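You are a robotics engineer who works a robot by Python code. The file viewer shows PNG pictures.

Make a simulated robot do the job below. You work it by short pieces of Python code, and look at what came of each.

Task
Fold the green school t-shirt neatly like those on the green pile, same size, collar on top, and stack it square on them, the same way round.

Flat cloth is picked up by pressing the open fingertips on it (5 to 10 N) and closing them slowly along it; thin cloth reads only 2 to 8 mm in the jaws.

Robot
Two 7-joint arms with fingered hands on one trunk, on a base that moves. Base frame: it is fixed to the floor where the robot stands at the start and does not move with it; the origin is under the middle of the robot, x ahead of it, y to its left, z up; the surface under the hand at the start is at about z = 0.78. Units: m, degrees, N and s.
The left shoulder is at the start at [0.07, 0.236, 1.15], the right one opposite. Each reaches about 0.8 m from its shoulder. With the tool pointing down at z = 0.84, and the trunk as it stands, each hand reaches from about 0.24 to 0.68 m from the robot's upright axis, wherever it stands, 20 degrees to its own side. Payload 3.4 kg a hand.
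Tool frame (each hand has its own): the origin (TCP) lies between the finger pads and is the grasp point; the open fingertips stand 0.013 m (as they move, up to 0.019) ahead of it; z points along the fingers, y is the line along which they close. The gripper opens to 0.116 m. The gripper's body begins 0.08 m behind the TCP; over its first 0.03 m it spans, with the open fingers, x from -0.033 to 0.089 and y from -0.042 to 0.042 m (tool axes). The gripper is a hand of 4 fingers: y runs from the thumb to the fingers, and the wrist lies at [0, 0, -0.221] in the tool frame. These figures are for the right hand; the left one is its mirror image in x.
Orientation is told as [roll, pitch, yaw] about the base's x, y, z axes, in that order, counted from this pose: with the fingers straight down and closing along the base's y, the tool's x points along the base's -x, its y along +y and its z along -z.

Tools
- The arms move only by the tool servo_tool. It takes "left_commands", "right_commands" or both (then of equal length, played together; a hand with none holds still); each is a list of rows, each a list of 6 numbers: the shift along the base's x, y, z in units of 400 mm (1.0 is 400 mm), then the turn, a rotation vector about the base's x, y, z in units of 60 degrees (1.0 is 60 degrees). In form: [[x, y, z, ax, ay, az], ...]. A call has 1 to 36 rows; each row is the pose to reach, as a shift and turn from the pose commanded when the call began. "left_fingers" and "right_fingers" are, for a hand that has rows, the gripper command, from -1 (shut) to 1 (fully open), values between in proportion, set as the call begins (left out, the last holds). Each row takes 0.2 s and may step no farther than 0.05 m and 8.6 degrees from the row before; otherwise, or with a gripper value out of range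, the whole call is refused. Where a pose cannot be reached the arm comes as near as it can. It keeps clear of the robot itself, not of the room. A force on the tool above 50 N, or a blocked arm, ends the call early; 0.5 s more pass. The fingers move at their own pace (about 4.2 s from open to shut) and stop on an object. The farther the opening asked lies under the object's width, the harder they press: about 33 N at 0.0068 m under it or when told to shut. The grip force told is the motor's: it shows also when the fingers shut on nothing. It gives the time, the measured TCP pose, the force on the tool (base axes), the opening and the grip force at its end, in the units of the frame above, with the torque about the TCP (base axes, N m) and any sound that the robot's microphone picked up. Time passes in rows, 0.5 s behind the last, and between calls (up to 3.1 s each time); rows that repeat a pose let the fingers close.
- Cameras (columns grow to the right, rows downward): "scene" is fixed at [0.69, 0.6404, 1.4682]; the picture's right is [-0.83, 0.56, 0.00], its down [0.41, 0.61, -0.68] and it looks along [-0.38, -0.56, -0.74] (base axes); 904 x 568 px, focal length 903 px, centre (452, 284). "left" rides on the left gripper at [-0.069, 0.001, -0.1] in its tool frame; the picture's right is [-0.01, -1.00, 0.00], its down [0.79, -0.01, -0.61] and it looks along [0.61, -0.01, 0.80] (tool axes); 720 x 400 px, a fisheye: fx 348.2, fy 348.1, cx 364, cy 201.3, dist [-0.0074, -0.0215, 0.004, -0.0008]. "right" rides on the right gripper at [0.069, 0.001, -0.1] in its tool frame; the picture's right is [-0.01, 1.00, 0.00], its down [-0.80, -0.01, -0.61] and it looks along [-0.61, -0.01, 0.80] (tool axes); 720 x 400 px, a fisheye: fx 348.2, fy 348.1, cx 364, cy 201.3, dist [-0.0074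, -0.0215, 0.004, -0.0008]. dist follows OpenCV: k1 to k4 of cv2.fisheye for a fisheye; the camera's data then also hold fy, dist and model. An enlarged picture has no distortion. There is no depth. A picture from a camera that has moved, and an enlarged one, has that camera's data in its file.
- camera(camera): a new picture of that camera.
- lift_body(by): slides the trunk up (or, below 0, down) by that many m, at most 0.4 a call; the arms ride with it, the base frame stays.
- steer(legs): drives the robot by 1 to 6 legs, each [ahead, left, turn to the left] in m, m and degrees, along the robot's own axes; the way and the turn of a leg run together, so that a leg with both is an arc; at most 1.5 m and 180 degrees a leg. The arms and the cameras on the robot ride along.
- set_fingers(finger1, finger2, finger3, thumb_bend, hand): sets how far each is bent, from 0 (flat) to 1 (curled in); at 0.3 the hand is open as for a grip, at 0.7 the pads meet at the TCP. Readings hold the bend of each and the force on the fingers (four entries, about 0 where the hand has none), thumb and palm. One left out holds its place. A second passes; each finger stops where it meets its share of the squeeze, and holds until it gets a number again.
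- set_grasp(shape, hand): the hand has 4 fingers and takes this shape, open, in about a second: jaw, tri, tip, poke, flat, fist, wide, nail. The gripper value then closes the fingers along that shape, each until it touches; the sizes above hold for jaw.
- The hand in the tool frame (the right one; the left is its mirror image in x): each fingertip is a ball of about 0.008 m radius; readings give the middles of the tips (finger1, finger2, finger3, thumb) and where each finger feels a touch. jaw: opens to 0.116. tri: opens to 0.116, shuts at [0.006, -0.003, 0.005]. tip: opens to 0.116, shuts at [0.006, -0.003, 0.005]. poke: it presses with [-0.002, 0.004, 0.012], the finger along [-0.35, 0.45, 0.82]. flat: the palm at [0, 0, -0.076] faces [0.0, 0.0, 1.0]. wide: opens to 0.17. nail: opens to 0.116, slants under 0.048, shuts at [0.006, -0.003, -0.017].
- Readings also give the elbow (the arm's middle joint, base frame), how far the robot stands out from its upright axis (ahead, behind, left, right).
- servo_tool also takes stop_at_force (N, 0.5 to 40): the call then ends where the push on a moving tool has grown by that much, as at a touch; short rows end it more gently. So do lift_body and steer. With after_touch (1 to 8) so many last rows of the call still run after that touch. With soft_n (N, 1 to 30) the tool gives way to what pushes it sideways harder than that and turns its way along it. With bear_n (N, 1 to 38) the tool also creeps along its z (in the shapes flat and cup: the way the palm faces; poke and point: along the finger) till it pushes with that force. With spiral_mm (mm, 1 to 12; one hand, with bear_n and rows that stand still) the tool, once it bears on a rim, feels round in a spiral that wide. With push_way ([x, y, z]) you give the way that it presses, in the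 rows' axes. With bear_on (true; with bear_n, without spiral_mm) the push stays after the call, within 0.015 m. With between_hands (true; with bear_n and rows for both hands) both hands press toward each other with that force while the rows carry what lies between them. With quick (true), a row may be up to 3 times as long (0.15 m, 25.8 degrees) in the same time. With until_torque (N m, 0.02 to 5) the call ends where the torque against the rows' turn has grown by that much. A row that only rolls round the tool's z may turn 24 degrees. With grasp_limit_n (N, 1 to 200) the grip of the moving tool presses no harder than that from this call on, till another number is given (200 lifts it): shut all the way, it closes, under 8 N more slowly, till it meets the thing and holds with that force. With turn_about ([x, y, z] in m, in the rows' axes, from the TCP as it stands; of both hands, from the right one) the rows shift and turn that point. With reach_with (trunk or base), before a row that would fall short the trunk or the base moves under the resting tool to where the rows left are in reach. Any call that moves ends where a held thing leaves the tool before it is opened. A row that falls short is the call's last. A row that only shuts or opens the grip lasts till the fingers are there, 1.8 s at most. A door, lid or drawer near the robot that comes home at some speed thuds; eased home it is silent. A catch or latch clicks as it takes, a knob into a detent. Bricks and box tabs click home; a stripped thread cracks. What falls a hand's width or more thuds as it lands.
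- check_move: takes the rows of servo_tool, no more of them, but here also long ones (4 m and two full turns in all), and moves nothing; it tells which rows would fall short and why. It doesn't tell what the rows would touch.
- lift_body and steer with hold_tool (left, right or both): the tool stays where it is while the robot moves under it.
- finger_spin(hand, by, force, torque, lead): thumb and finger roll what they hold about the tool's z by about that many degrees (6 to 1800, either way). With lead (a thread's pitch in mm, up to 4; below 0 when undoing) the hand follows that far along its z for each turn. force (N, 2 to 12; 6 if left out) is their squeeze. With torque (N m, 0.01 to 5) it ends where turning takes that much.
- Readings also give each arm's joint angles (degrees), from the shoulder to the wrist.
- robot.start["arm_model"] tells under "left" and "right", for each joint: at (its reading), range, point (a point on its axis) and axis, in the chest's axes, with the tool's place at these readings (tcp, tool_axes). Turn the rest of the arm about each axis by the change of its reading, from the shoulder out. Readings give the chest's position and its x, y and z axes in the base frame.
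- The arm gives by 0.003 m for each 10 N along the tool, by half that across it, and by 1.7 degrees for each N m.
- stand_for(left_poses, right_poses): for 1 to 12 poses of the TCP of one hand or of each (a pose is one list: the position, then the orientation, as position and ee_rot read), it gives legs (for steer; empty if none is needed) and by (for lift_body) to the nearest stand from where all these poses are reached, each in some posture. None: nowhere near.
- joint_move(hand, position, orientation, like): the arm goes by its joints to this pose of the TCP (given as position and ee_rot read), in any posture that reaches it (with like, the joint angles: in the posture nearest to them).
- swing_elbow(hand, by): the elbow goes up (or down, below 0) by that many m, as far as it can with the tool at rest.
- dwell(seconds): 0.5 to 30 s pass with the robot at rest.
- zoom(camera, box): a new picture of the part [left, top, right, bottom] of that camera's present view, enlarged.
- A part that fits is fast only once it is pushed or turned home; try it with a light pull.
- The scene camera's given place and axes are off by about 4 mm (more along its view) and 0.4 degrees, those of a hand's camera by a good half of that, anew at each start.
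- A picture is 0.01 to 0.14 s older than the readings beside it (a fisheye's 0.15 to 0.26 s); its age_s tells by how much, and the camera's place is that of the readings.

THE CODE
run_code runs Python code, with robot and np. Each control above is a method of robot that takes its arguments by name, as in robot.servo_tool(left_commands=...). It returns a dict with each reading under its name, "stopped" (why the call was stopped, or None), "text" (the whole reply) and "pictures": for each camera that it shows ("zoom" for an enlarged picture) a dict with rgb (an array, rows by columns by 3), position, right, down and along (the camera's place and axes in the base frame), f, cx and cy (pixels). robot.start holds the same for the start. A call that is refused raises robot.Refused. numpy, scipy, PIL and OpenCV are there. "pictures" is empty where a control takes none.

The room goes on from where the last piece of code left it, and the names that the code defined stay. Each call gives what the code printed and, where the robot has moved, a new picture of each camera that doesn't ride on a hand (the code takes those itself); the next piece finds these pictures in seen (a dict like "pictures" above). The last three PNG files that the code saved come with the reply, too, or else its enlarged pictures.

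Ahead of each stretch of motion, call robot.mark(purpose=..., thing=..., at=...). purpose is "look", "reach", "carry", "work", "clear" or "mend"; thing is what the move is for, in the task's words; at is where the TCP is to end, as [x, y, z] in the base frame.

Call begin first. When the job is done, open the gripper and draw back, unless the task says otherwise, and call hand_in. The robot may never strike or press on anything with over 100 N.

Request:
begin()

```text
The code runs in /workdir/runs/start0.
time_s: 0.0
left_position: [0.4108, 0.4109, 1.0955]
left_ee_rot: [-0.1, 0.1, 0.0]
left_ft_force: [0.0, 0.0, 0.0]
left_moment: [0.0, 0.0, 0.0]
left_width: 0.1159
left_grip_force: 0.3
left_shape: jaw
left_bend: [0.3, 0.3, 0.3, 0.3]
left_finger forces: [0.1, 0.0, 0.0, 0.0, 0.1, 0.0]
left_fingertips: [[-0.0192, 0.0664, 0.0058], [0.0183, 0.0658, 0.0049], [0.0198, -0.0665, 0.0049], [-0.0194, -0.0664, 0.0049]]
left_joint angles: [151.2, 74.8, -130.2, 100.1, 107.2, -106.8, 112.5]
left_elbow: [0.131, 0.494, 1.223]
right_position: [0.5223, -0.0218, 1.0063]
right_ee_rot: [0.0, 0.0, 0.0]
right_ft_force: [0.0, 0.0, 0.0]
right_moment: [0.0, 0.0, 0.0]
right_width: 0.1159
right_grip_force: 0.1
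right_shape: jaw
right_bend: [0.3, 0.3, 0.3, 0.3]
right_finger forces: [0.0, 0.1, 0.1, 0.0, 0.0, 0.0]
right_fingertips: [[0.0198, 0.0654, 0.0044], [-0.0183, 0.0658, 0.0055], [-0.0198, -0.0658, 0.0049], [0.0188, -0.0665, 0.0047]]
right_joint angles: [98.1, 12.5, -87.3, 71.1, 96.0, -96.7, -30.8]
right_elbow: [0.34, -0.267, 1.19]
trunk travel left (down, up): [-0.657, 0.283]
robot x, y, heading: [-0.0016, 0.0037, 0.1]
stands out: [0.57, 0.26, 0.56, 0.33]
chest position: [0.0032, 0.0016, 1.1504]
chest axes: [[1.0, 0.0, -0.0027], [0.0, 1.0, -0.0014], [0.0027, 0.0014, 1.0]]
at 0 s; pictures: scene
```

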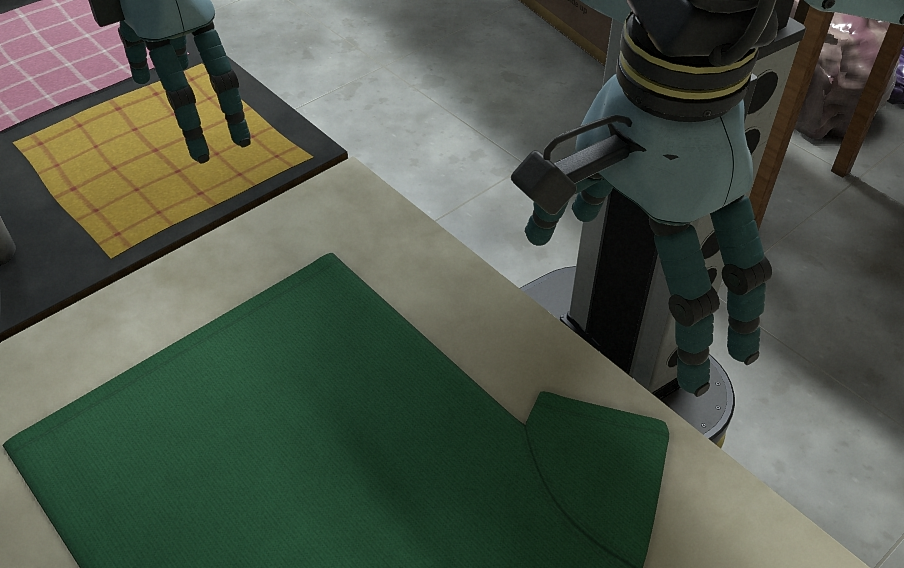

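```python
from PIL import Image
import cv2
print(robot.start.keys())
print(robot.start['text'] if 'text' in robot.start else '')
P={}
for c in ['left','right','scene']:
    r=robot.camera(camera=c)
    p=r['pictures'][c]; P[c]=p
    print(c,{k:v for k,v in p.items() if k!='rgb'})
    Image.fromarray(p['rgb']).save(f'{c}0.png')
print(robot.start['arm_model'])
```

```text
dict_keys(['stopped', 'text', 'time_s', 'left_position', 'left_ee_rot', 'left_ft_force', 'left_moment', 'left_width', 'left_grip_force', 'left_shape', 'left_bend', 'left_finger forces', 'left_fingertips', 'left_joint angles', 'left_elbow', 'right_position', 'right_ee_rot', 'right_ft_force', 'right_moment', 'right_width', 'right_grip_force', 'right_shape', 'right_bend', 'right_finger forces', 'right_fingertips', 'right_joint angles', 'right_elbow', 'trunk travel left (down, up)', 'robot x, y, heading', 'stands out', 'chest position', 'chest axes', 'pictures', 'arm_model'])
time_s: 0.0
left_position: [0.4108, 0.4109, 1.0955]
left_ee_rot: [-0.1, 0.1, 0.0]
left_ft_force: [0.0, 0.0, 0.0]
left_moment: [0.0, 0.0, 0.0]
left_width: 0.1159
left_grip_force: 0.3
left_shape: jaw
left_bend: [0.3, 0.3, 0.3, 0.3]
left_finger forces: [0.1, 0.0, 0.0, 0.0, 0.1, 0.0]
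left_fingertips: [[-0.0192, 0.0664, 0.0058], [0.0183, 0.0658, 0.0049], [0.0198, -0.0665, 0.0049], [-0.0194, -0.0664, 0.0049]]
left_joint angles: [151.2, 74.8, -130.2, 100.1, 107.2, -106.8, 112.5]
left_elbow: [0.131, 0.494, 1.223]
right_position: [0.5223, -0.0218, 1.0063]
right_ee_rot: [0.0, 0.0, 0.0]
right_ft_force: [0.0, 0.0, 0.0]
right_moment: [0.0, 0.0, 0.0]
right_width: 0.1159
right_grip_force: 0.1
right_shape: jaw
right_bend: [0.3, 0.3, 0.3, 0.3]
right_finger forces: [0.0, 0.1, 0.1, 0.0, 0.0, 0.0]
right_fingertips: [[0.0198, 0.0654, 0.0044], [-0.0183, 0.0658, 0.0055], [-0.0198, -0.0658, 0.0049], [0.0188, -0.0665, 0.0047]]
right_joint angles: [98.1, 12.5, -87.3, 71.1, 96.0, -96.7, -30.8]
right_elbow: [0.34, -0.267, 1.19]
trunk travel left (down, up): [-0.657, 0.283]
robot x, y, heading: [-0.0016, 0.0037, 0.1]
stands out: [0.57, 0.26, 0.56, 0.33]
chest position: [0.0032, 0.0016, 1.1504]
chest axes: [[1.0, 0.0, -0.0027], [0.0, 1.0, -0.0014], [0.0027, 0.0014, 1.0]]
left {'position': array([0.4812, 0.4122, 1.1953]), 'right': array([ 8.9e-03, -1.0e+00,  9.0e-04]), 'down': array([-0.793 , -0.0065,  0.6092]), 'along': array([-0.6091, -0.0062, -0.7931]), 'f': 348.2, 'cx': 364.0, 'cy': 201.3, 'fy': 348.1, 'dist': array([-0.0074, -0.0215,  0.004 , -0.0008]), 'model': 'fisheye', 'age_s': 0.203}
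right {'position': array([ 0.4528, -0.021 ,  1.1067]), 'right': array([ 1.05e-02,  1.00e+00, -6.00e-04]), 'down': array([ 0.7962, -0.008 ,  0.605 ]), 'along': array([ 0.605 , -0.0069, -0.7962]), 'f': 348.2, 'cx': 364.0, 'cy': 201.3, 'fy': 348.1, 'dist': array([-0.0074, -0.0215,  0.004 , -0.0008]), 'model': 'fisheye', 'age_s': 0.183}
scene {'position': array([0.69  , 0.6404, 1.4682]), 'right': array([-0.8299,  0.5579,  0.    ]), 'down': array([ 0.4114,  0.612 , -0.6754]), 'along': array([-0.3768, -0.5605, -0.7375]), 'f': 902.6, 'cx': 452.0, 'cy': 284.0, 'age_s': 0.1}
{'left': {'at': [151.17, 74.82, -130.19, 100.13, 107.25, -106.75, 112.53], 'range': [[-66.0, 170.0], [-23.0, 147.0], [-147.0, 147.0], [2.0, 144.0], [-164.0, 164.0], [-115.0, 115.0], [-172.0, 172.0]], 'point': [[0.0668, 0.1676, 0.0005], [0.0668, 0.2345, 0.0006], [0.0771, 0.3136, 0.0196], [0.1276, 0.4926, 0.0735], [0.2216, 0.4832, 0.11], [0.4039, 0.4074, 0.17], [0.4041, 0.4075, 0.115]], 'axis': [[0.0, -1.0, -0.0014], [-0.8774, -0.0007, 0.4798], [-0.1256, -0.9648, -0.2311], [0.3714, 0.1702, -0.9127], [-0.8835, 0.367, -0.2911], [-0.3827, -0.9239, -0.0032], [-0.004, -0.0018, 1.0]], 'slides': [False, False, False, False, False, False, False], 'tcp': [0.4048, 0.4078, -0.0514], 'tool_axes': [[-1.0, -0.0005, -0.004], [-0.0005, 1.0, 0.0018], [0.004, 0.0018, -1.0]]}, 'right': {'at': [98.14, 12.5, -87.31, 71.11, 96.04, -96.66, -30.8], 'range': [[-66.0, 170.0], [-23.0, 147.0], [-147.0, 147.0], [2.0, 144.0], [-164.0, 164.0], [-115.0, 115.0], [-172.0, 172.0]], 'point': [[0.0668, -0.1708, 0.0], [0.0668, -0.2377, -0.0001], [0.1461, -0.2555, 0.0115], [0.337, -0.269, 0.0406], [0.4107, -0.2011, 0.0554], [0.5157, -0.0252, 0.0802], [0.516, -0.0251, 0.0252]], 'axis': [[0.0, -1.0, -0.0014], [0.1443, 0.0014, -0.9895], [0.9661, -0.2166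, 0.1405], [-0.1541, -0.0472, 0.9869], [0.5088, 0.8525, 0.1202], [0.8585, -0.5128, 0.003], [0.0048, 0.0022, -1.0]], 'slides': [False, False, False, False, False, False, False], 'tcp': [0.5168, -0.0247, -0.1412], 'tool_axes': [[-1.0, 0.0008, -0.0048], [0.0008, 1.0, 0.0022], [0.0048, 0.0022, -1.0]]}}
at 0 s; pictures: left0.png, right0.png, scene0.png
```

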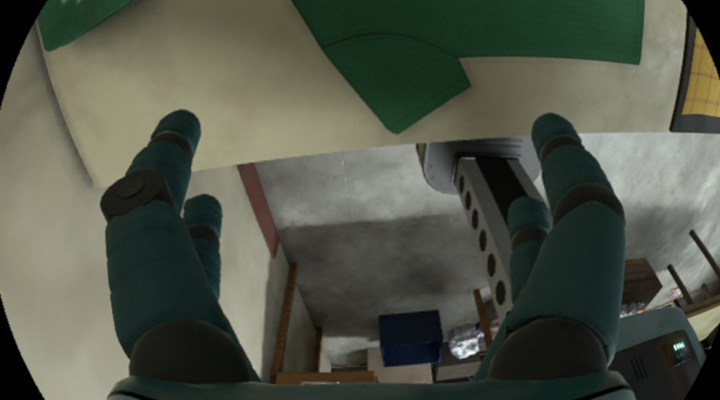

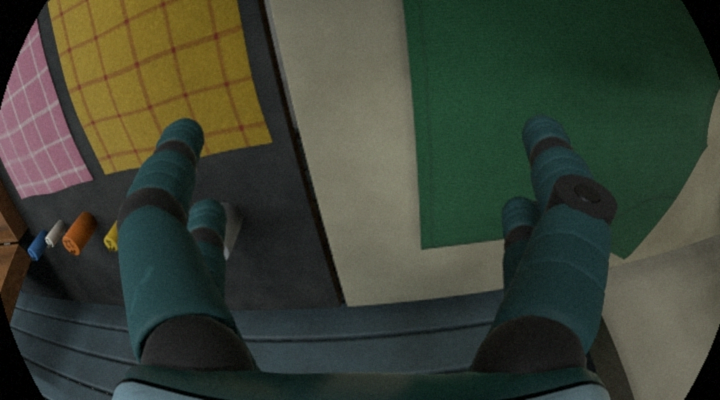

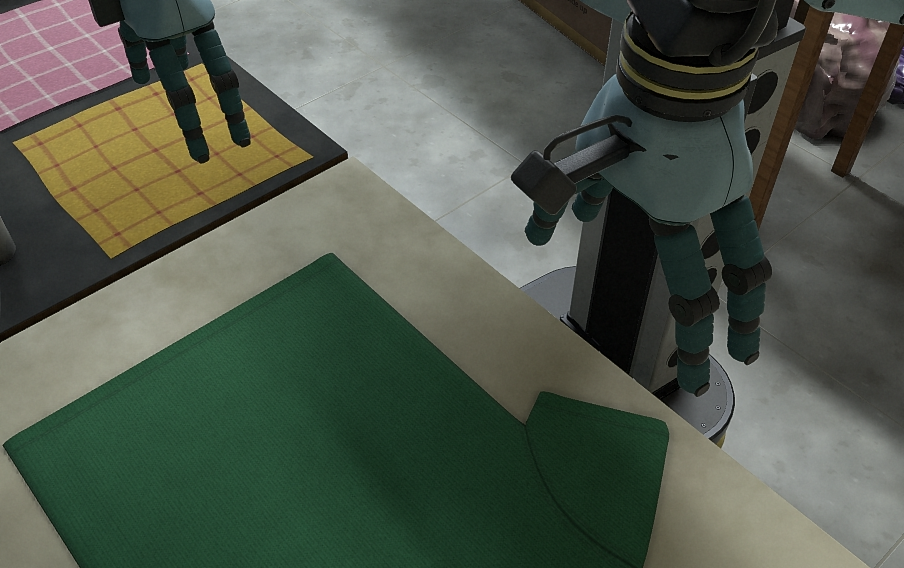

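```python
def proj(p, X):
    X=np.asarray(X,float); d=X-np.asarray(p['position'])
    x=d@np.asarray(p['right']); y=d@np.asarray(p['down']); z=d@np.asarray(p['along'])
    if p.get('model')=='fisheye':
        r=np.hypot(x,y); th=np.arctan2(r,z); k=p['dist']
        td=th*(1+k[0]*th**2+k[1]*th**4+k[2]*th**6+k[3]*th**8)
        s=td/np.maximum(r,1e-9)
        u=p['cx']+p['f']*x*s; v=p['cy']+p.get('fy',p['f'])*y*s
        bad=th>1.35
    else:
        u=p['cx']+p['f']*x/z; v=p['cy']+p['f']*y/z; bad=z<=0
    u=np.where(bad,-1e4,u); v=np.where(bad,-1e4,v)
    return np.stack([u,v],-1)
def ray(p,u,v):
    a=(u-p['cx'])/p['f']; b=(v-p['cy'])/p.get('fy',p['f'])
    if p.get('model')=='fisheye':
        td=np.hypot(a,b); th=td; k=p['dist']
        for _ in range(30):
            th=td/(1+k[0]*th**2+k[1]*th**4+k[2]*th**6+k[3]*th**8)
        s=np.sin(th)/max(td,1e-9); d=np.array([a*s,b*s,np.cos(th)])
    else: d=np.array([a,b,1.])
    d=d[0]*np.asarray(p['right'])+d[1]*np.asarray(p['down'])+d[2]*np.asarray(p['along'])
    return d/np.linalg.norm(d)
def bp(p,u,v,z=0.78):
    d=ray(p,u,v); o=np.asarray(p['position']); return o+d*(z-o[2])/d[2]
def ortho(p,z=0.78,xr=(0.15,1.05),yr=(-0.3,1.1),res=0.00125,grid=0.1,gain=1.0):
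    # up = +x, left=+y
    xs=np.arange(xr[1],xr[0],-res); ys=np.arange(yr[1],yr[0],-res)
    Y,X=np.meshgrid(ys,xs)
    uv=proj(p,np.stack([X,Y,np.full_like(X,z)],-1)).astype(np.float32)
    im=cv2.remap(p['rgb'],uv[...,0],uv[...,1],cv2.INTER_CUBIC)
    im=np.clip(im.astype(float)*gain,0,255).astype(np.uint8)
    if grid:
        ov=im.copy()
        for x in np.arange(np.ceil(xr[0]/grid)*grid,xr[1],grid):
            r=int(round((xr[1]-x)/res)); cv2.line(ov,(0,r),(im.shape[1],r),(255,255,0),1); cv2.putText(im,f'{x:.2f}',(2,r-2),0,0.4,(255,255,0),1);cv2.putText(ov,f'{x:.2f}',(2,r-2),0,0.4,(255,255,0),1)
        for y in np.arange(np.ceil(yr[0]/grid)*grid,yr[1],grid):
            c=int(round((yr[1]-y)/res)); cv2.line(ov,(c,0),(c,im.shape[0]),(255,255,0),1); cv2.putText(im,f'{y:.2f}',(c+2,12),0,0.4,(255,255,0),1);cv2.putText(ov,f'{y:.2f}',(c+2,12),0,0.4,(255,255,0),1)
        im=cv2.addWeighted(im,0.75,ov,0.25,0)
    return im
def save(im,n): Image.fromarray(im).save(n)
for c in P: save(ortho(P[c],gain=1.4),f'o_{c}.png')
for n,uv in dict(hemnear=(331,253),hemfar=(3,444),armpit=(526,424),sl1=(541,391),sl2=(668,424),tabcorner=(354,157)).items(): print(n,bp(P['scene'],*uv).round(4))
for n,uv in dict(hemnear=(640,64),armpit=(459,58),sl1=(470,86),sl2=(397,134),pile=(47,52),tab=(95,187)).items(): print(n,bp(P['left'],*uv).round(4))
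for n,uv in dict(hemfar=(421,249),sl=(625,259),tab=(346,306)).items(): print(n,bp(P['right'],*uv).round(4))
```

```text
hemnear [0.4205 0.0081 0.78  ]
hemfar [0.7775 0.0547 0.78  ]
armpit [0.3787 0.2974 0.78  ]
sl1 [0.345 0.276 0.78 ]
sl2 [0.272  0.3691 0.78  ]
tabcorner [ 0.3209 -0.1171  0.78  ]
hemnear [ 0.4256 -0.0031  0.78  ]
armpit [0.3842 0.2948 0.78  ]
sl1 [0.3482 0.2759 0.78  ]
sl2 [0.2753 0.3661 0.78  ]
pile [0.4637 0.9264 0.78  ]
tab [0.1916 0.9087 0.78  ]
hemfar [0.782  0.0516 0.78  ]
sl [0.836  0.4437 0.78  ]
tab [ 0.9104 -0.0547  0.78  ]
at 0 s; pictures: o_left.png, o_right.png, o_scene.png
```

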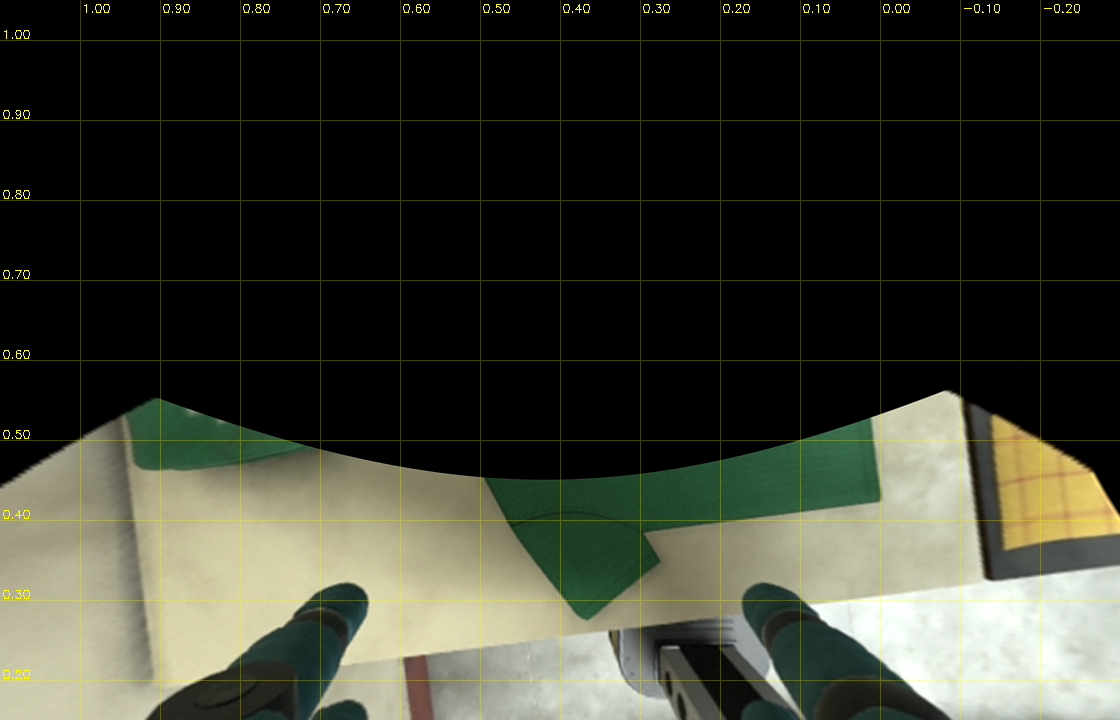

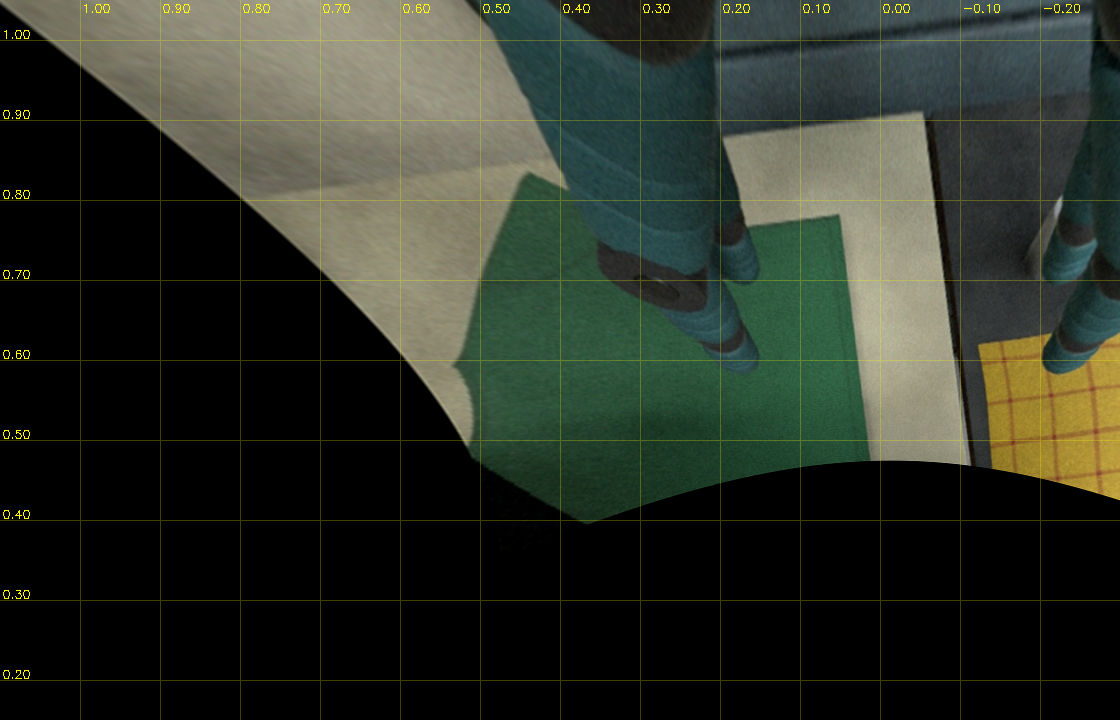

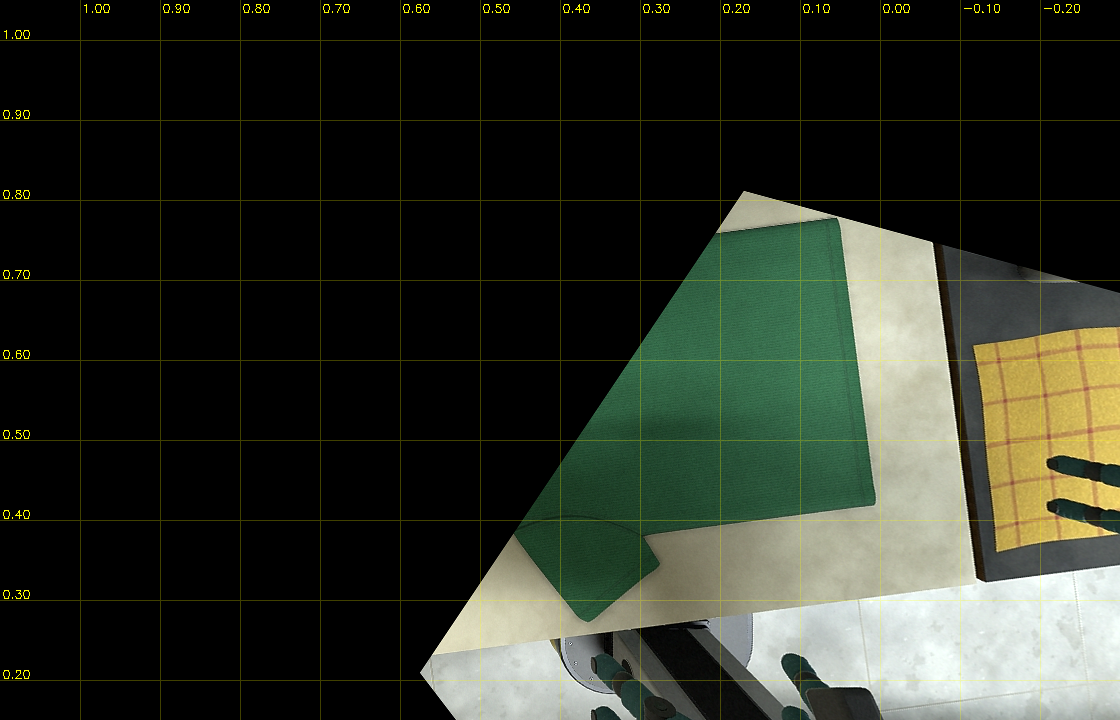

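```python
def zoom(cam,box,name,gain=1.0):
    r=robot.zoom(camera=cam,box=box); p=r['pictures']['zoom']
    save(np.clip(p['rgb'].astype(float)*gain,0,255).astype(np.uint8),name); return p
z1=zoom('left',[0,0,200,110],'z1.png',1.4)
z2=zoom('left',[220,100,560,290],'z2.png',1.4)
z3=zoom('scene',[480,180,904,500],'z3.png',1.4)
print({k:(v if k!='rgb' else v.shape) for k,v in z1.items()})
for uv in [(279,250),(256,165)]: print(bp(P['left'],*uv,z=0))
```

```text
{'position': array([0.4812, 0.4122, 1.1953]), 'right': array([ 8.9e-03, -1.0e+00,  9.0e-04]), 'down': array([-0.793 , -0.0065,  0.6092]), 'along': array([-0.6091, -0.0062, -0.7931]), 'f': 388.7, 'cx': 833.4, 'cy': 833.4, 'age_s': 0.203, 'rgb': (720, 720, 3)}
[-0.74742927  0.82517344  0.        ]
[-0.25055243  0.852559    0.        ]
at 0 s; pictures: z1.png, z2.png, z3.png
```

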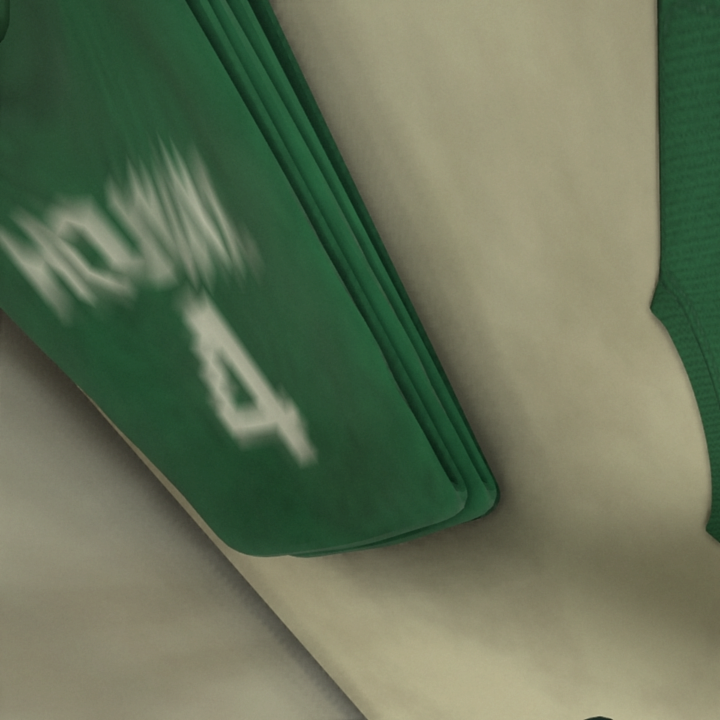

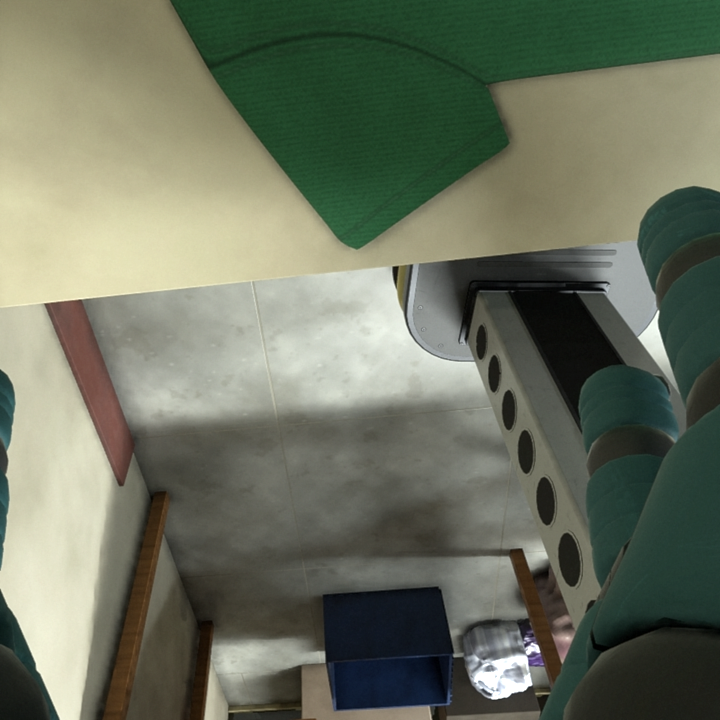

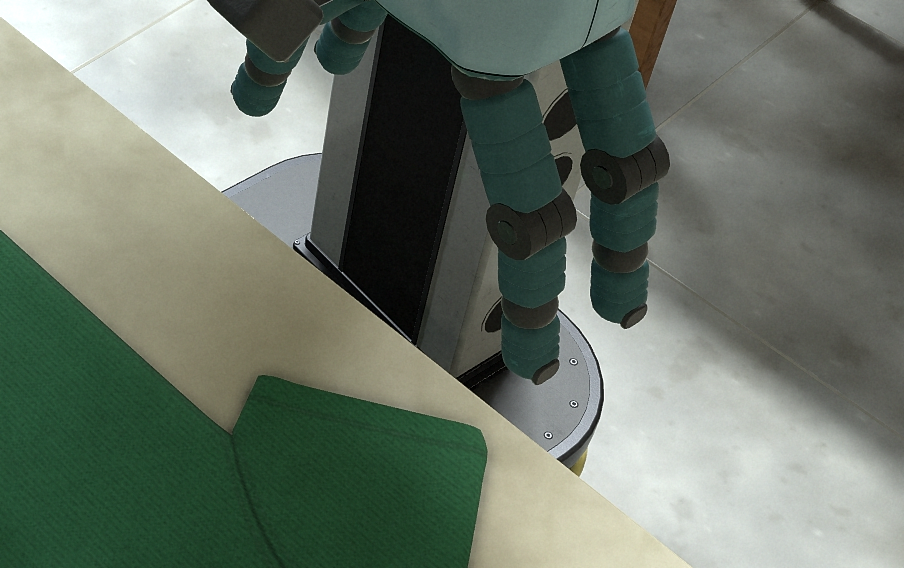

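```python
save(ortho(z1,z=0.81,xr=(0.3,0.9),yr=(0.4,1.0),res=0.0007,grid=0.05,gain=1.5),'a.png')
z4=zoom('right',[520,0,720,280],'z4.png',1.5)
save(ortho(z4,z=0.78,xr=(0.3,0.95),yr=(0.2,1.0),res=0.0009,grid=0.05,gain=1.5),'b.png')
```

```text
at 0 s; pictures: a.png, z4.png, b.png
```

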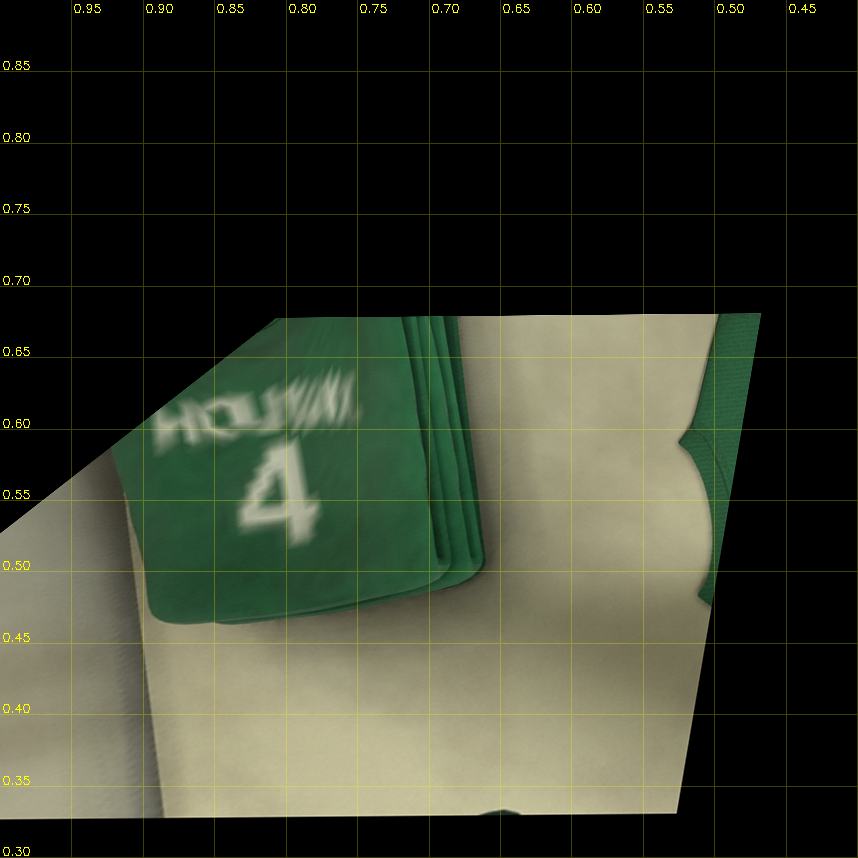

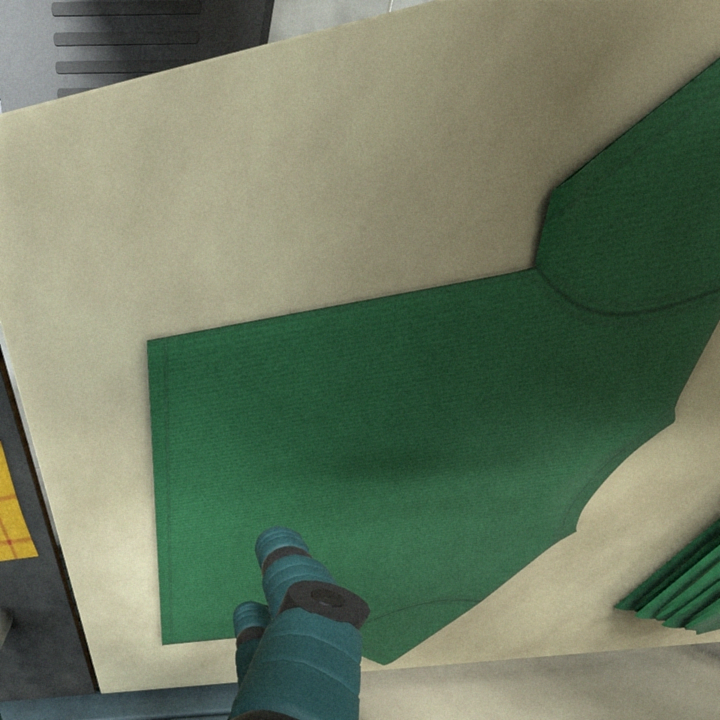

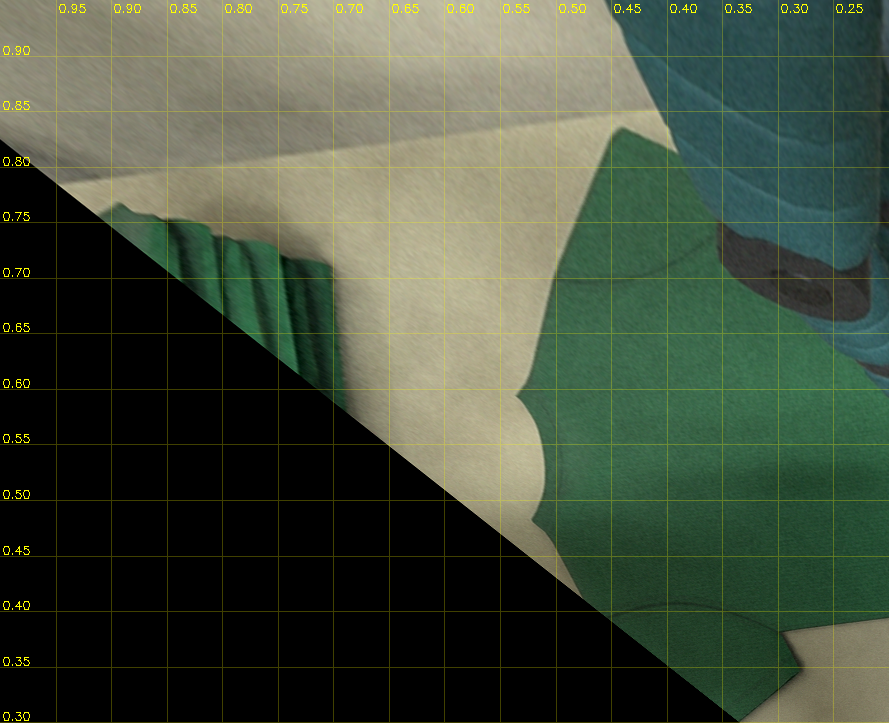

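```python
from scipy.spatial.transform import Rotation as Rot, Slerp
R0=np.diag([-1.,1,-1])
def Rrpy(r): return Rot.from_euler('xyz',r,degrees=True).as_matrix()@R0
def rpy(R): return Rot.from_matrix(R@R0).as_euler('xyz',degrees=True)
TH=np.radians(7.2); eu=np.array([-np.sin(TH),np.cos(TH),0]); ev=np.array([np.cos(TH),np.sin(TH),0]); ez=np.array([0,0,1.])
def W(u,v,z): return u*eu+v*ev+z*ez
def UV(p): p=np.asarray(p); return np.array([p@eu,p@ev,p[2]])
def Rax(ax,deg): return Rot.from_rotvec(np.asarray(ax)/np.linalg.norm(ax)*np.radians(deg)).as_matrix()
S=dict(robot.start)
def upd(r):
    for k,v in r.items():
        if k not in('pictures',): S[k]=v
    return r
def pose(h): return np.array(S[h+'_position']),Rrpy(S[h+'_ee_rot'])
CMD={h:pose(h) for h in('left','right')}
def sync(hs=('left','right')):
    for h in hs: CMD[h]=pose(h)
def torows(h,poses):
    p0,Q0=CMD[h]
    return [list(map(float,np.r_[(p-p0)/0.4,Rot.from_matrix(Q@Q0.T).as_rotvec(degrees=True)/60])) for p,Q in poses]
def ease(n):
    t=np.arange(1,n+1)/n
    return 0.5*t+0.5*(0.5-0.5*np.cos(np.pi*t))
def line(a,b,n):
    sl=Slerp([0,1],Rot.from_matrix([a[1],b[1]]))
    return [(a[0]+(b[0]-a[0])*s,sl(min(s,1)).as_matrix()) for s in ease(n)]
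def nrows(a,b,step=0.035,ang=6.3):
    return max(2,int(np.ceil(max(np.linalg.norm(b[0]-a[0])/step,np.degrees(Rot.from_matrix(b[1]@a[1].T).magnitude())/ang))))
def show(r,keys=('position','ee_rot','ft_force','width','grip_force','finger forces','joint angles','elbow'),hs=('left','right')):
    print('t',r.get('time_s'),'stopped',r.get('stopped'),'base',r.get('robot x, y, heading'),'chest',r.get('chest position'),'out',r.get('stands out'))
    for h in hs:
        print(h,'uvz',UV(r[h+'_position']).round(4),{k:r.get(h+'_'+k) for k in keys})
def run(L=None,Rr=None,check=False,**kw):
    a={}
    if L: a['left_commands']=torows('left',L)
    if Rr: a['right_commands']=torows('right',Rr)
    if check:
        r=robot.check_move(**a); print(r['text']); return r
    r=upd(robot.servo_tool(**a,**kw))
    for h,ps in(('left',L),('right',Rr)):
        if ps:
            if r['stopped'] or 'bear_n' in kw: CMD[h]=pose(h)
            else: CMD[h]=ps[-1]
    return r
def cam(c,name=None,gain=1.3):
    p=robot.camera(camera=c)['pictures'][c]
    if name: save(np.clip(p['rgb']*gain,0,255).astype(np.uint8),name)
    return p
def orthoT(p,z=0.78,ur=(-0.15,0.9),vr=(0.25,0.95),res=0.001,grid=0.05,gain=1.4):
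    vs=np.arange(vr[1],vr[0],-res); us=np.arange(ur[1],ur[0],-res)
    U,V=np.meshgrid(us,vs)
    X=U[...,None]*eu+V[...,None]*ev+z*ez
    uv=proj(p,X).astype(np.float32)
    im=cv2.remap(p['rgb'],uv[...,0],uv[...,1],cv2.INTER_CUBIC)
    im=np.clip(im.astype(float)*gain,0,255).astype(np.uint8)
    if grid:
        ov=im.copy()
        for x in np.arange(np.ceil(vr[0]/grid)*grid,vr[1],grid):
            r=int(round((vr[1]-x)/res)); cv2.line(ov,(0,r),(im.shape[1],r),(255,255,0),1)
            for I in(im,ov): cv2.putText(I,f'{x:.2f}',(2,r-2),0,0.4,(255,60,60),1)
        for y in np.arange(np.ceil(ur[0]/grid)*grid,ur[1],grid):
            c=int(round((ur[1]-y)/res)); cv2.line(ov,(c,0),(c,im.shape[0]),(255,255,0),1)
            for I in(im,ov): cv2.putText(I,f'{y:.2f}',(c+2,12),0,0.4,(255,60,60),1)
        im=cv2.addWeighted(im,0.8,ov,0.2,0)
    return im
Lt=(np.array([0.52,0.57,1.08]),Rrpy([0,0,-82.8])); Rt=(np.array([0.28,-0.04,0.90]),Rrpy([0,0,30]))
n=max(nrows(CMD['left'],Lt),nrows(CMD['right'],Rt)); print(n)
run(line(CMD['left'],Lt,n),line(CMD['right'],Rt,n),check=True)
z5=zoom('left',[440,140,720,400],'z5.png',1.4)
sc0=P['scene']
save(orthoT(z4),'a.png')
```

```text
14
every row is in reach
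left fingertips at the last pose, as now bent (base frame): [[0.587, 0.558, 1.076], [0.582, 0.596, 1.076], [0.451, 0.579, 1.076], [0.456, 0.542, 1.076]]
right fingertips at the last pose, as now bent (base frame): [[0.229, 0.007, 0.896], [0.262, 0.026, 0.896], [0.328, -0.089, 0.896], [0.295, -0.108, 0.896]]
at 0 s; pictures: scene, z5.png, a.png
```

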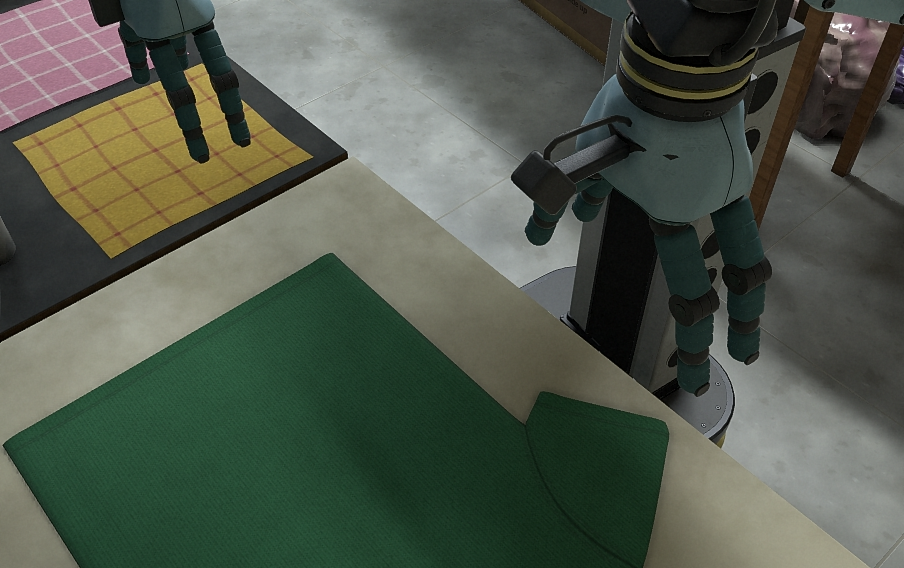

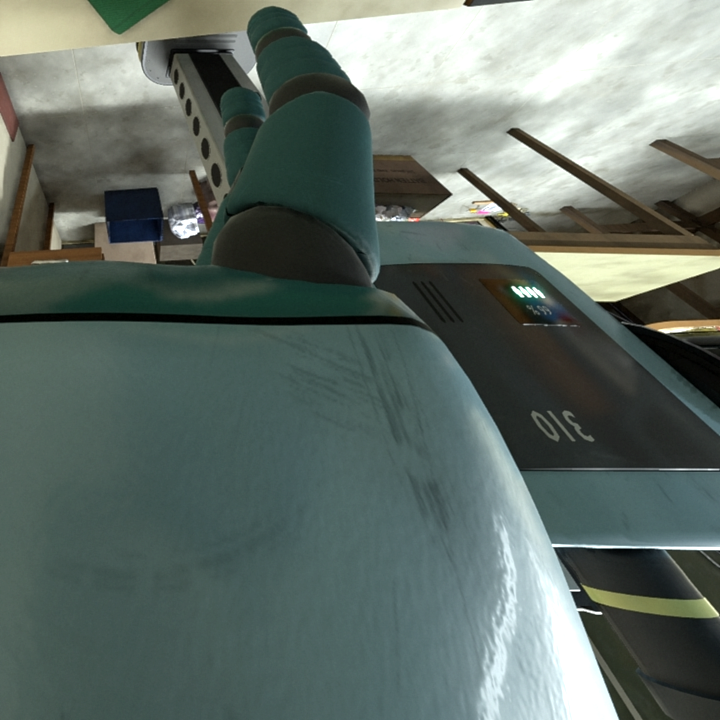

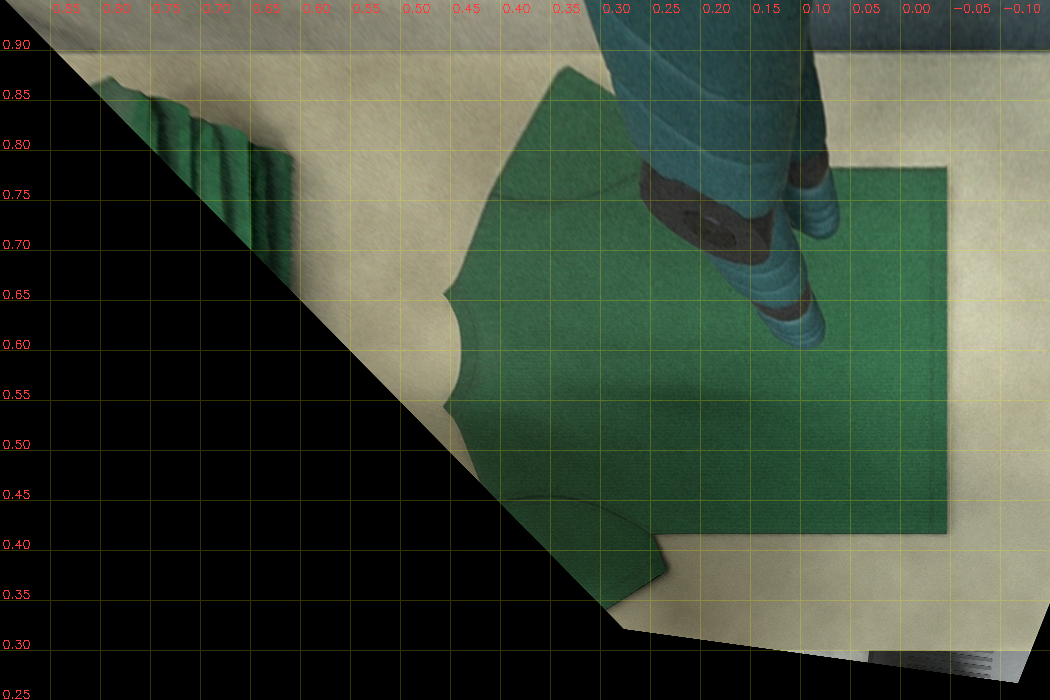

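```python
robot.mark(purpose='look',thing='green pile, and the room under the table',at=Lt[0].tolist())
r=run(line(CMD['left'],Lt,n),line(CMD['right'],Rt,n)); show(r)
l1=cam('left','l1.png'); r1=cam('right','r1.png')
```

```text
t 4.4 stopped None base [-0.0016, 0.0037, 0.1] chest [0.0032, 0.0015, 1.1513] out [0.6, 0.26, 0.62, 0.4]
left uvz [0.5009 0.5878 1.08  ] {'position': [0.5204, 0.5706, 1.08], 'ee_rot': [0.1, -0.2, -82.7], 'ft_force': [-0.2, -0.5, 0.1], 'width': 0.1159, 'grip_force': 0.1, 'finger forces': [0.0, 0.0, 0.0, 0.1, 0.0, 0.0], 'joint angles': [115.7, 45.3, -119.8, 21.5, 106.9, -102.4, -19.3], 'elbow': [0.266, 0.413, 1.23]}
right uvz [-0.0754  0.2718  0.9001] {'position': [0.2791, -0.0407, 0.9001], 'ee_rot': [0.0, 0.0, 29.9], 'ft_force': [0.5, 0.1, 0.3], 'width': 0.1159, 'grip_force': 0.1, 'finger forces': [0.1, 0.1, 0.1, 0.0, 0.0, 0.1], 'joint angles': [88.6, 28.8, -95.1, 132.9, 84.9, -86.6, -15.5], 'elbow': [0.323, -0.343, 1.143]}
at 4 s; pictures: scene, l1.png, r1.png
```

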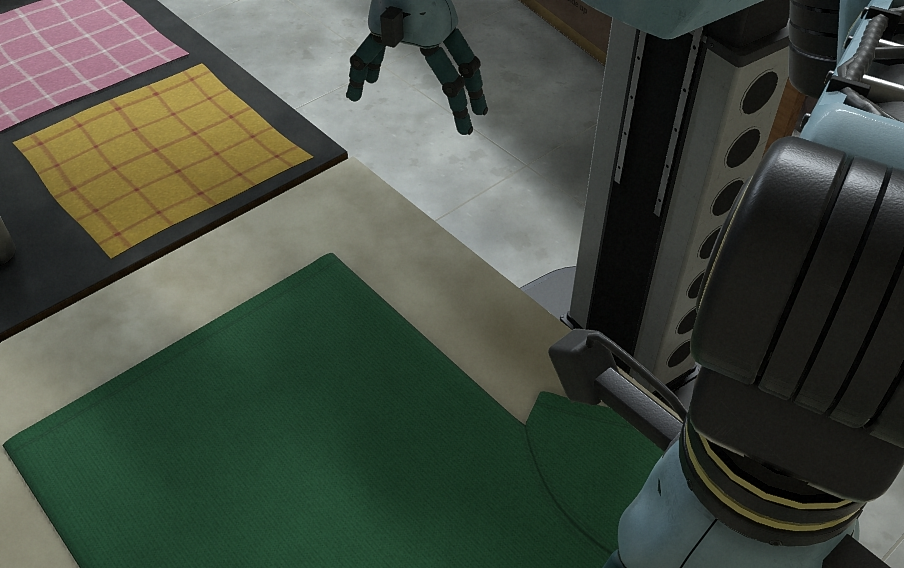

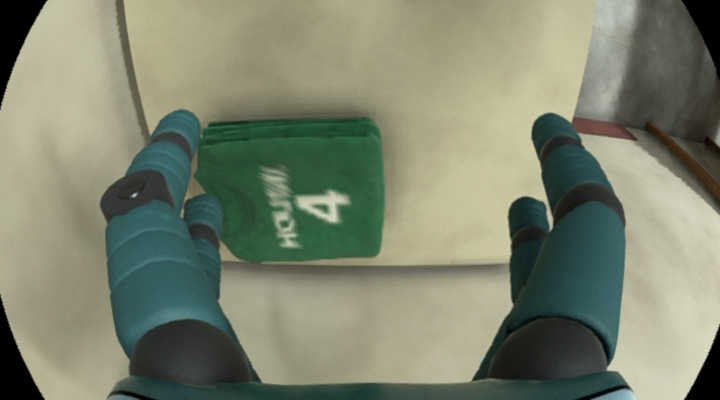

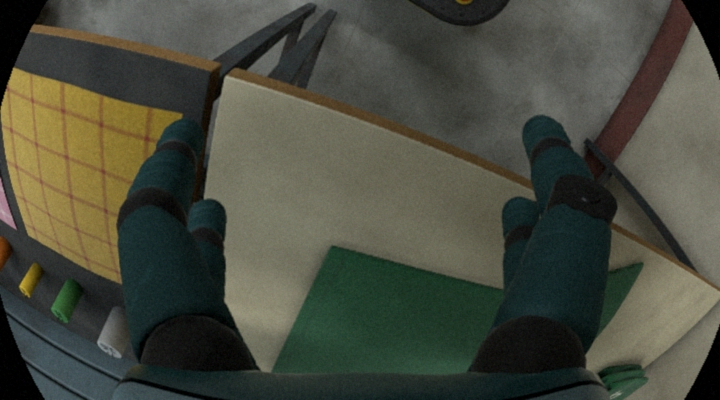

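```python
zp=zoom('left',[185,85,405,305],'zp.png',1.4)
zr=zoom('right',[200,0,720,300],'zr.png',1.6)
for uv in [(312,5),(333,11),(588,142),(470,24),(640,90)]: print(uv,UV(bp(r1,*uv,z=0)).round(3))
save(orthoT(zp,z=0.84,ur=(0.55,0.9),vr=(0.5,0.85),res=0.0005,grid=0.05),'a.png')
```

```text
(312, 5) [-0.203  0.336  0.   ]
(333, 11) [-0.142  0.333  0.   ]
(588, 142) [0.856 0.342 0.   ]
(470, 24) [0.227 0.208 0.   ]
(640, 90) [0.946 0.04  0.   ]
at 4 s; pictures: zp.png, zr.png, a.png
```

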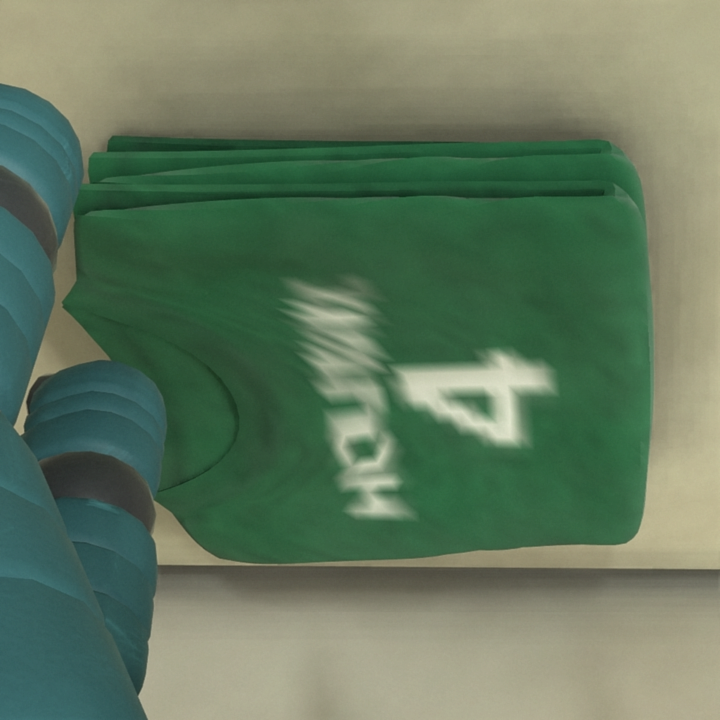

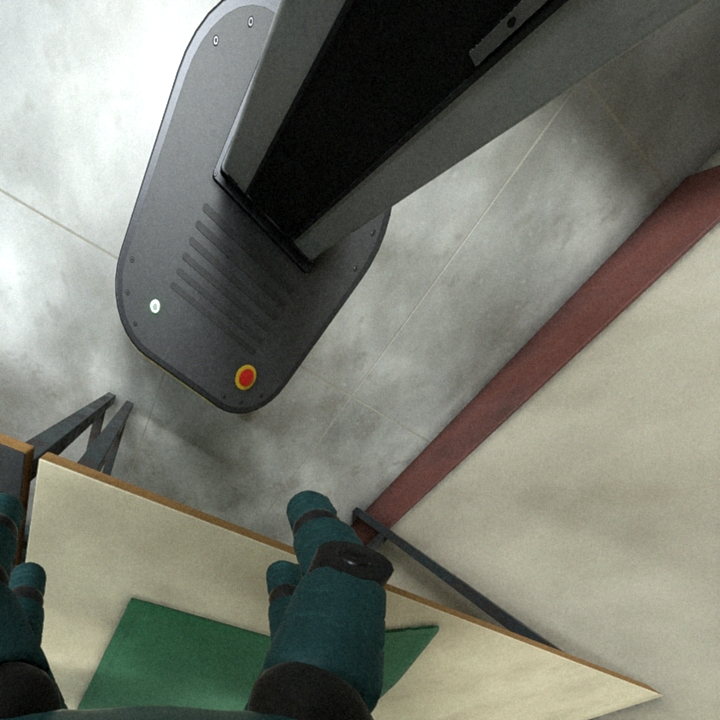

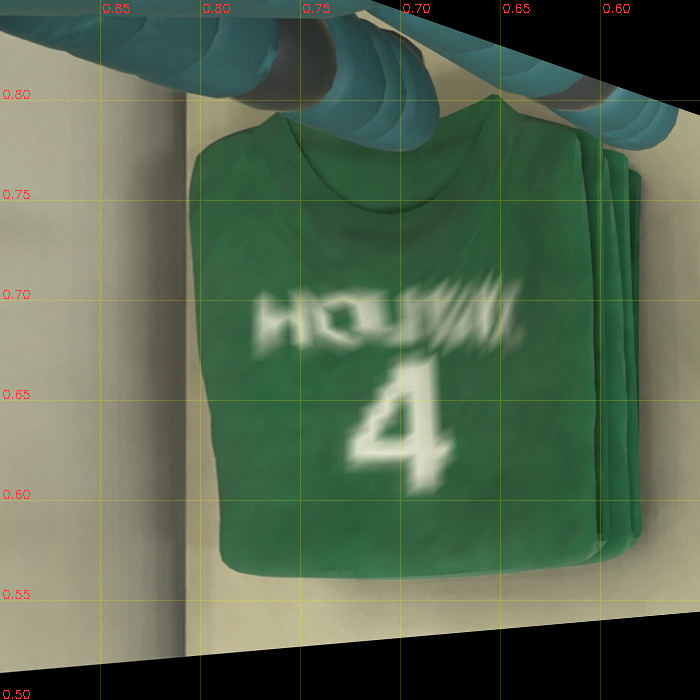

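```python
def tri(obs):
    A=np.zeros((3,3)); b=np.zeros(3)
    for p,uv in obs:
        d=ray(p,*uv); M=np.eye(3)-np.outer(d,d); A+=M; b+=M@np.asarray(p['position'])
    X=np.linalg.solve(A,b)
    return X,[np.linalg.norm(np.cross(X-np.asarray(p['position']),ray(p,*uv))) for p,uv in obs]
for z in np.arange(0.80,0.86,0.005):
    a=orthoT(z1,z=z,ur=(0.64,0.80),vr=(0.59,0.72),res=0.0005,grid=0)[...,0].astype(np.float32)
    b=orthoT(zp,z=z,ur=(0.64,0.80),vr=(0.59,0.72),res=0.0005,grid=0)[...,0].astype(np.float32)
    sh,resp=cv2.phaseCorrelate(a-a.mean(),b-b.mean(),cv2.createHanningWindow(a.shape[::-1],cv2.CV_32F))
    print(round(z,3),np.round(np.corrcoef(a.ravel(),b.ravel())[0,1],3),np.round(sh,1))
for nme,uv in dict(botfar=(109,137),botnear=(610,141)).items(): print(nme,UV(bp(zp,*uv,z=0.783)))
print(UV(bp(zp,400,568,z=0.78)))
for uv in [(498,492),(270,0)]: print(UV(bp(z1,*uv,z=0.783)))
print(UV(bp(z4,615,607,z=0.783)))
X,e=tri([(zp,(109,137)),(z4,(615,607))]); print(UV(X),e)
# column / base
print(bp(zr,220,172,z=0.25),bp(zr,312,265,z=0.25),bp(zr,240,412,z=0.25),bp(zr,125,335,z=0.25))
X,e=tri([(zr,(312,268)),(z2,(470,290))]); print(X,e)
X,e=tri([(zr,(216,174)),(z2,(608,288))]); print(X,e)
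```

```text
0.8 0.511 [18.5 21. ]
0.805 0.523 [16.2 19.3]
0.81 0.545 [14.1 17.8]
0.815 0.576 [12.1 16. ]
0.82 0.621 [10.  14.2]
0.825 0.682 [ 8.  12.7]
0.83 0.743 [ 6.  10.9]
0.835 0.795 [4.  9.1]
0.84 0.842 [2.  7.3]
0.845 0.846 [0.  5.8]
0.85 0.844 [-1.9  4.1]
0.855 0.816 [-3.9  2.4]
botfar [0.60514952 0.79264357 0.783     ]
botnear [0.60476389 0.58038924 0.783     ]
[0.87478847 0.69891462 0.78      ]
[0.61098145 0.58713952 0.783     ]
[0.60587446 0.77488467 0.783     ]
[0.6056476  0.79182417 0.783     ]
[0.60505969 0.7919888  0.78336167] [np.float64(0.00044119779659123205), np.float64(0.00044119779659106205)]
[-0.05792628 -0.10532215  0.25      ] [-0.06044912  0.11402076  0.25      ] [0.19899356 0.15583699 0.25      ] [ 0.20781842 -0.15592624  0.25      ]
[-0.05540274  0.11501111  0.26139836] [np.float64(0.0018461101248591096), np.float64(0.0018461101248590669)]
[-0.04770522 -0.10889461  0.26696295] [np.float64(0.0008046740053732059), np.float64(0.0008046740053732891)]
at 4 s; pictures: none, as the robot has not moved
```

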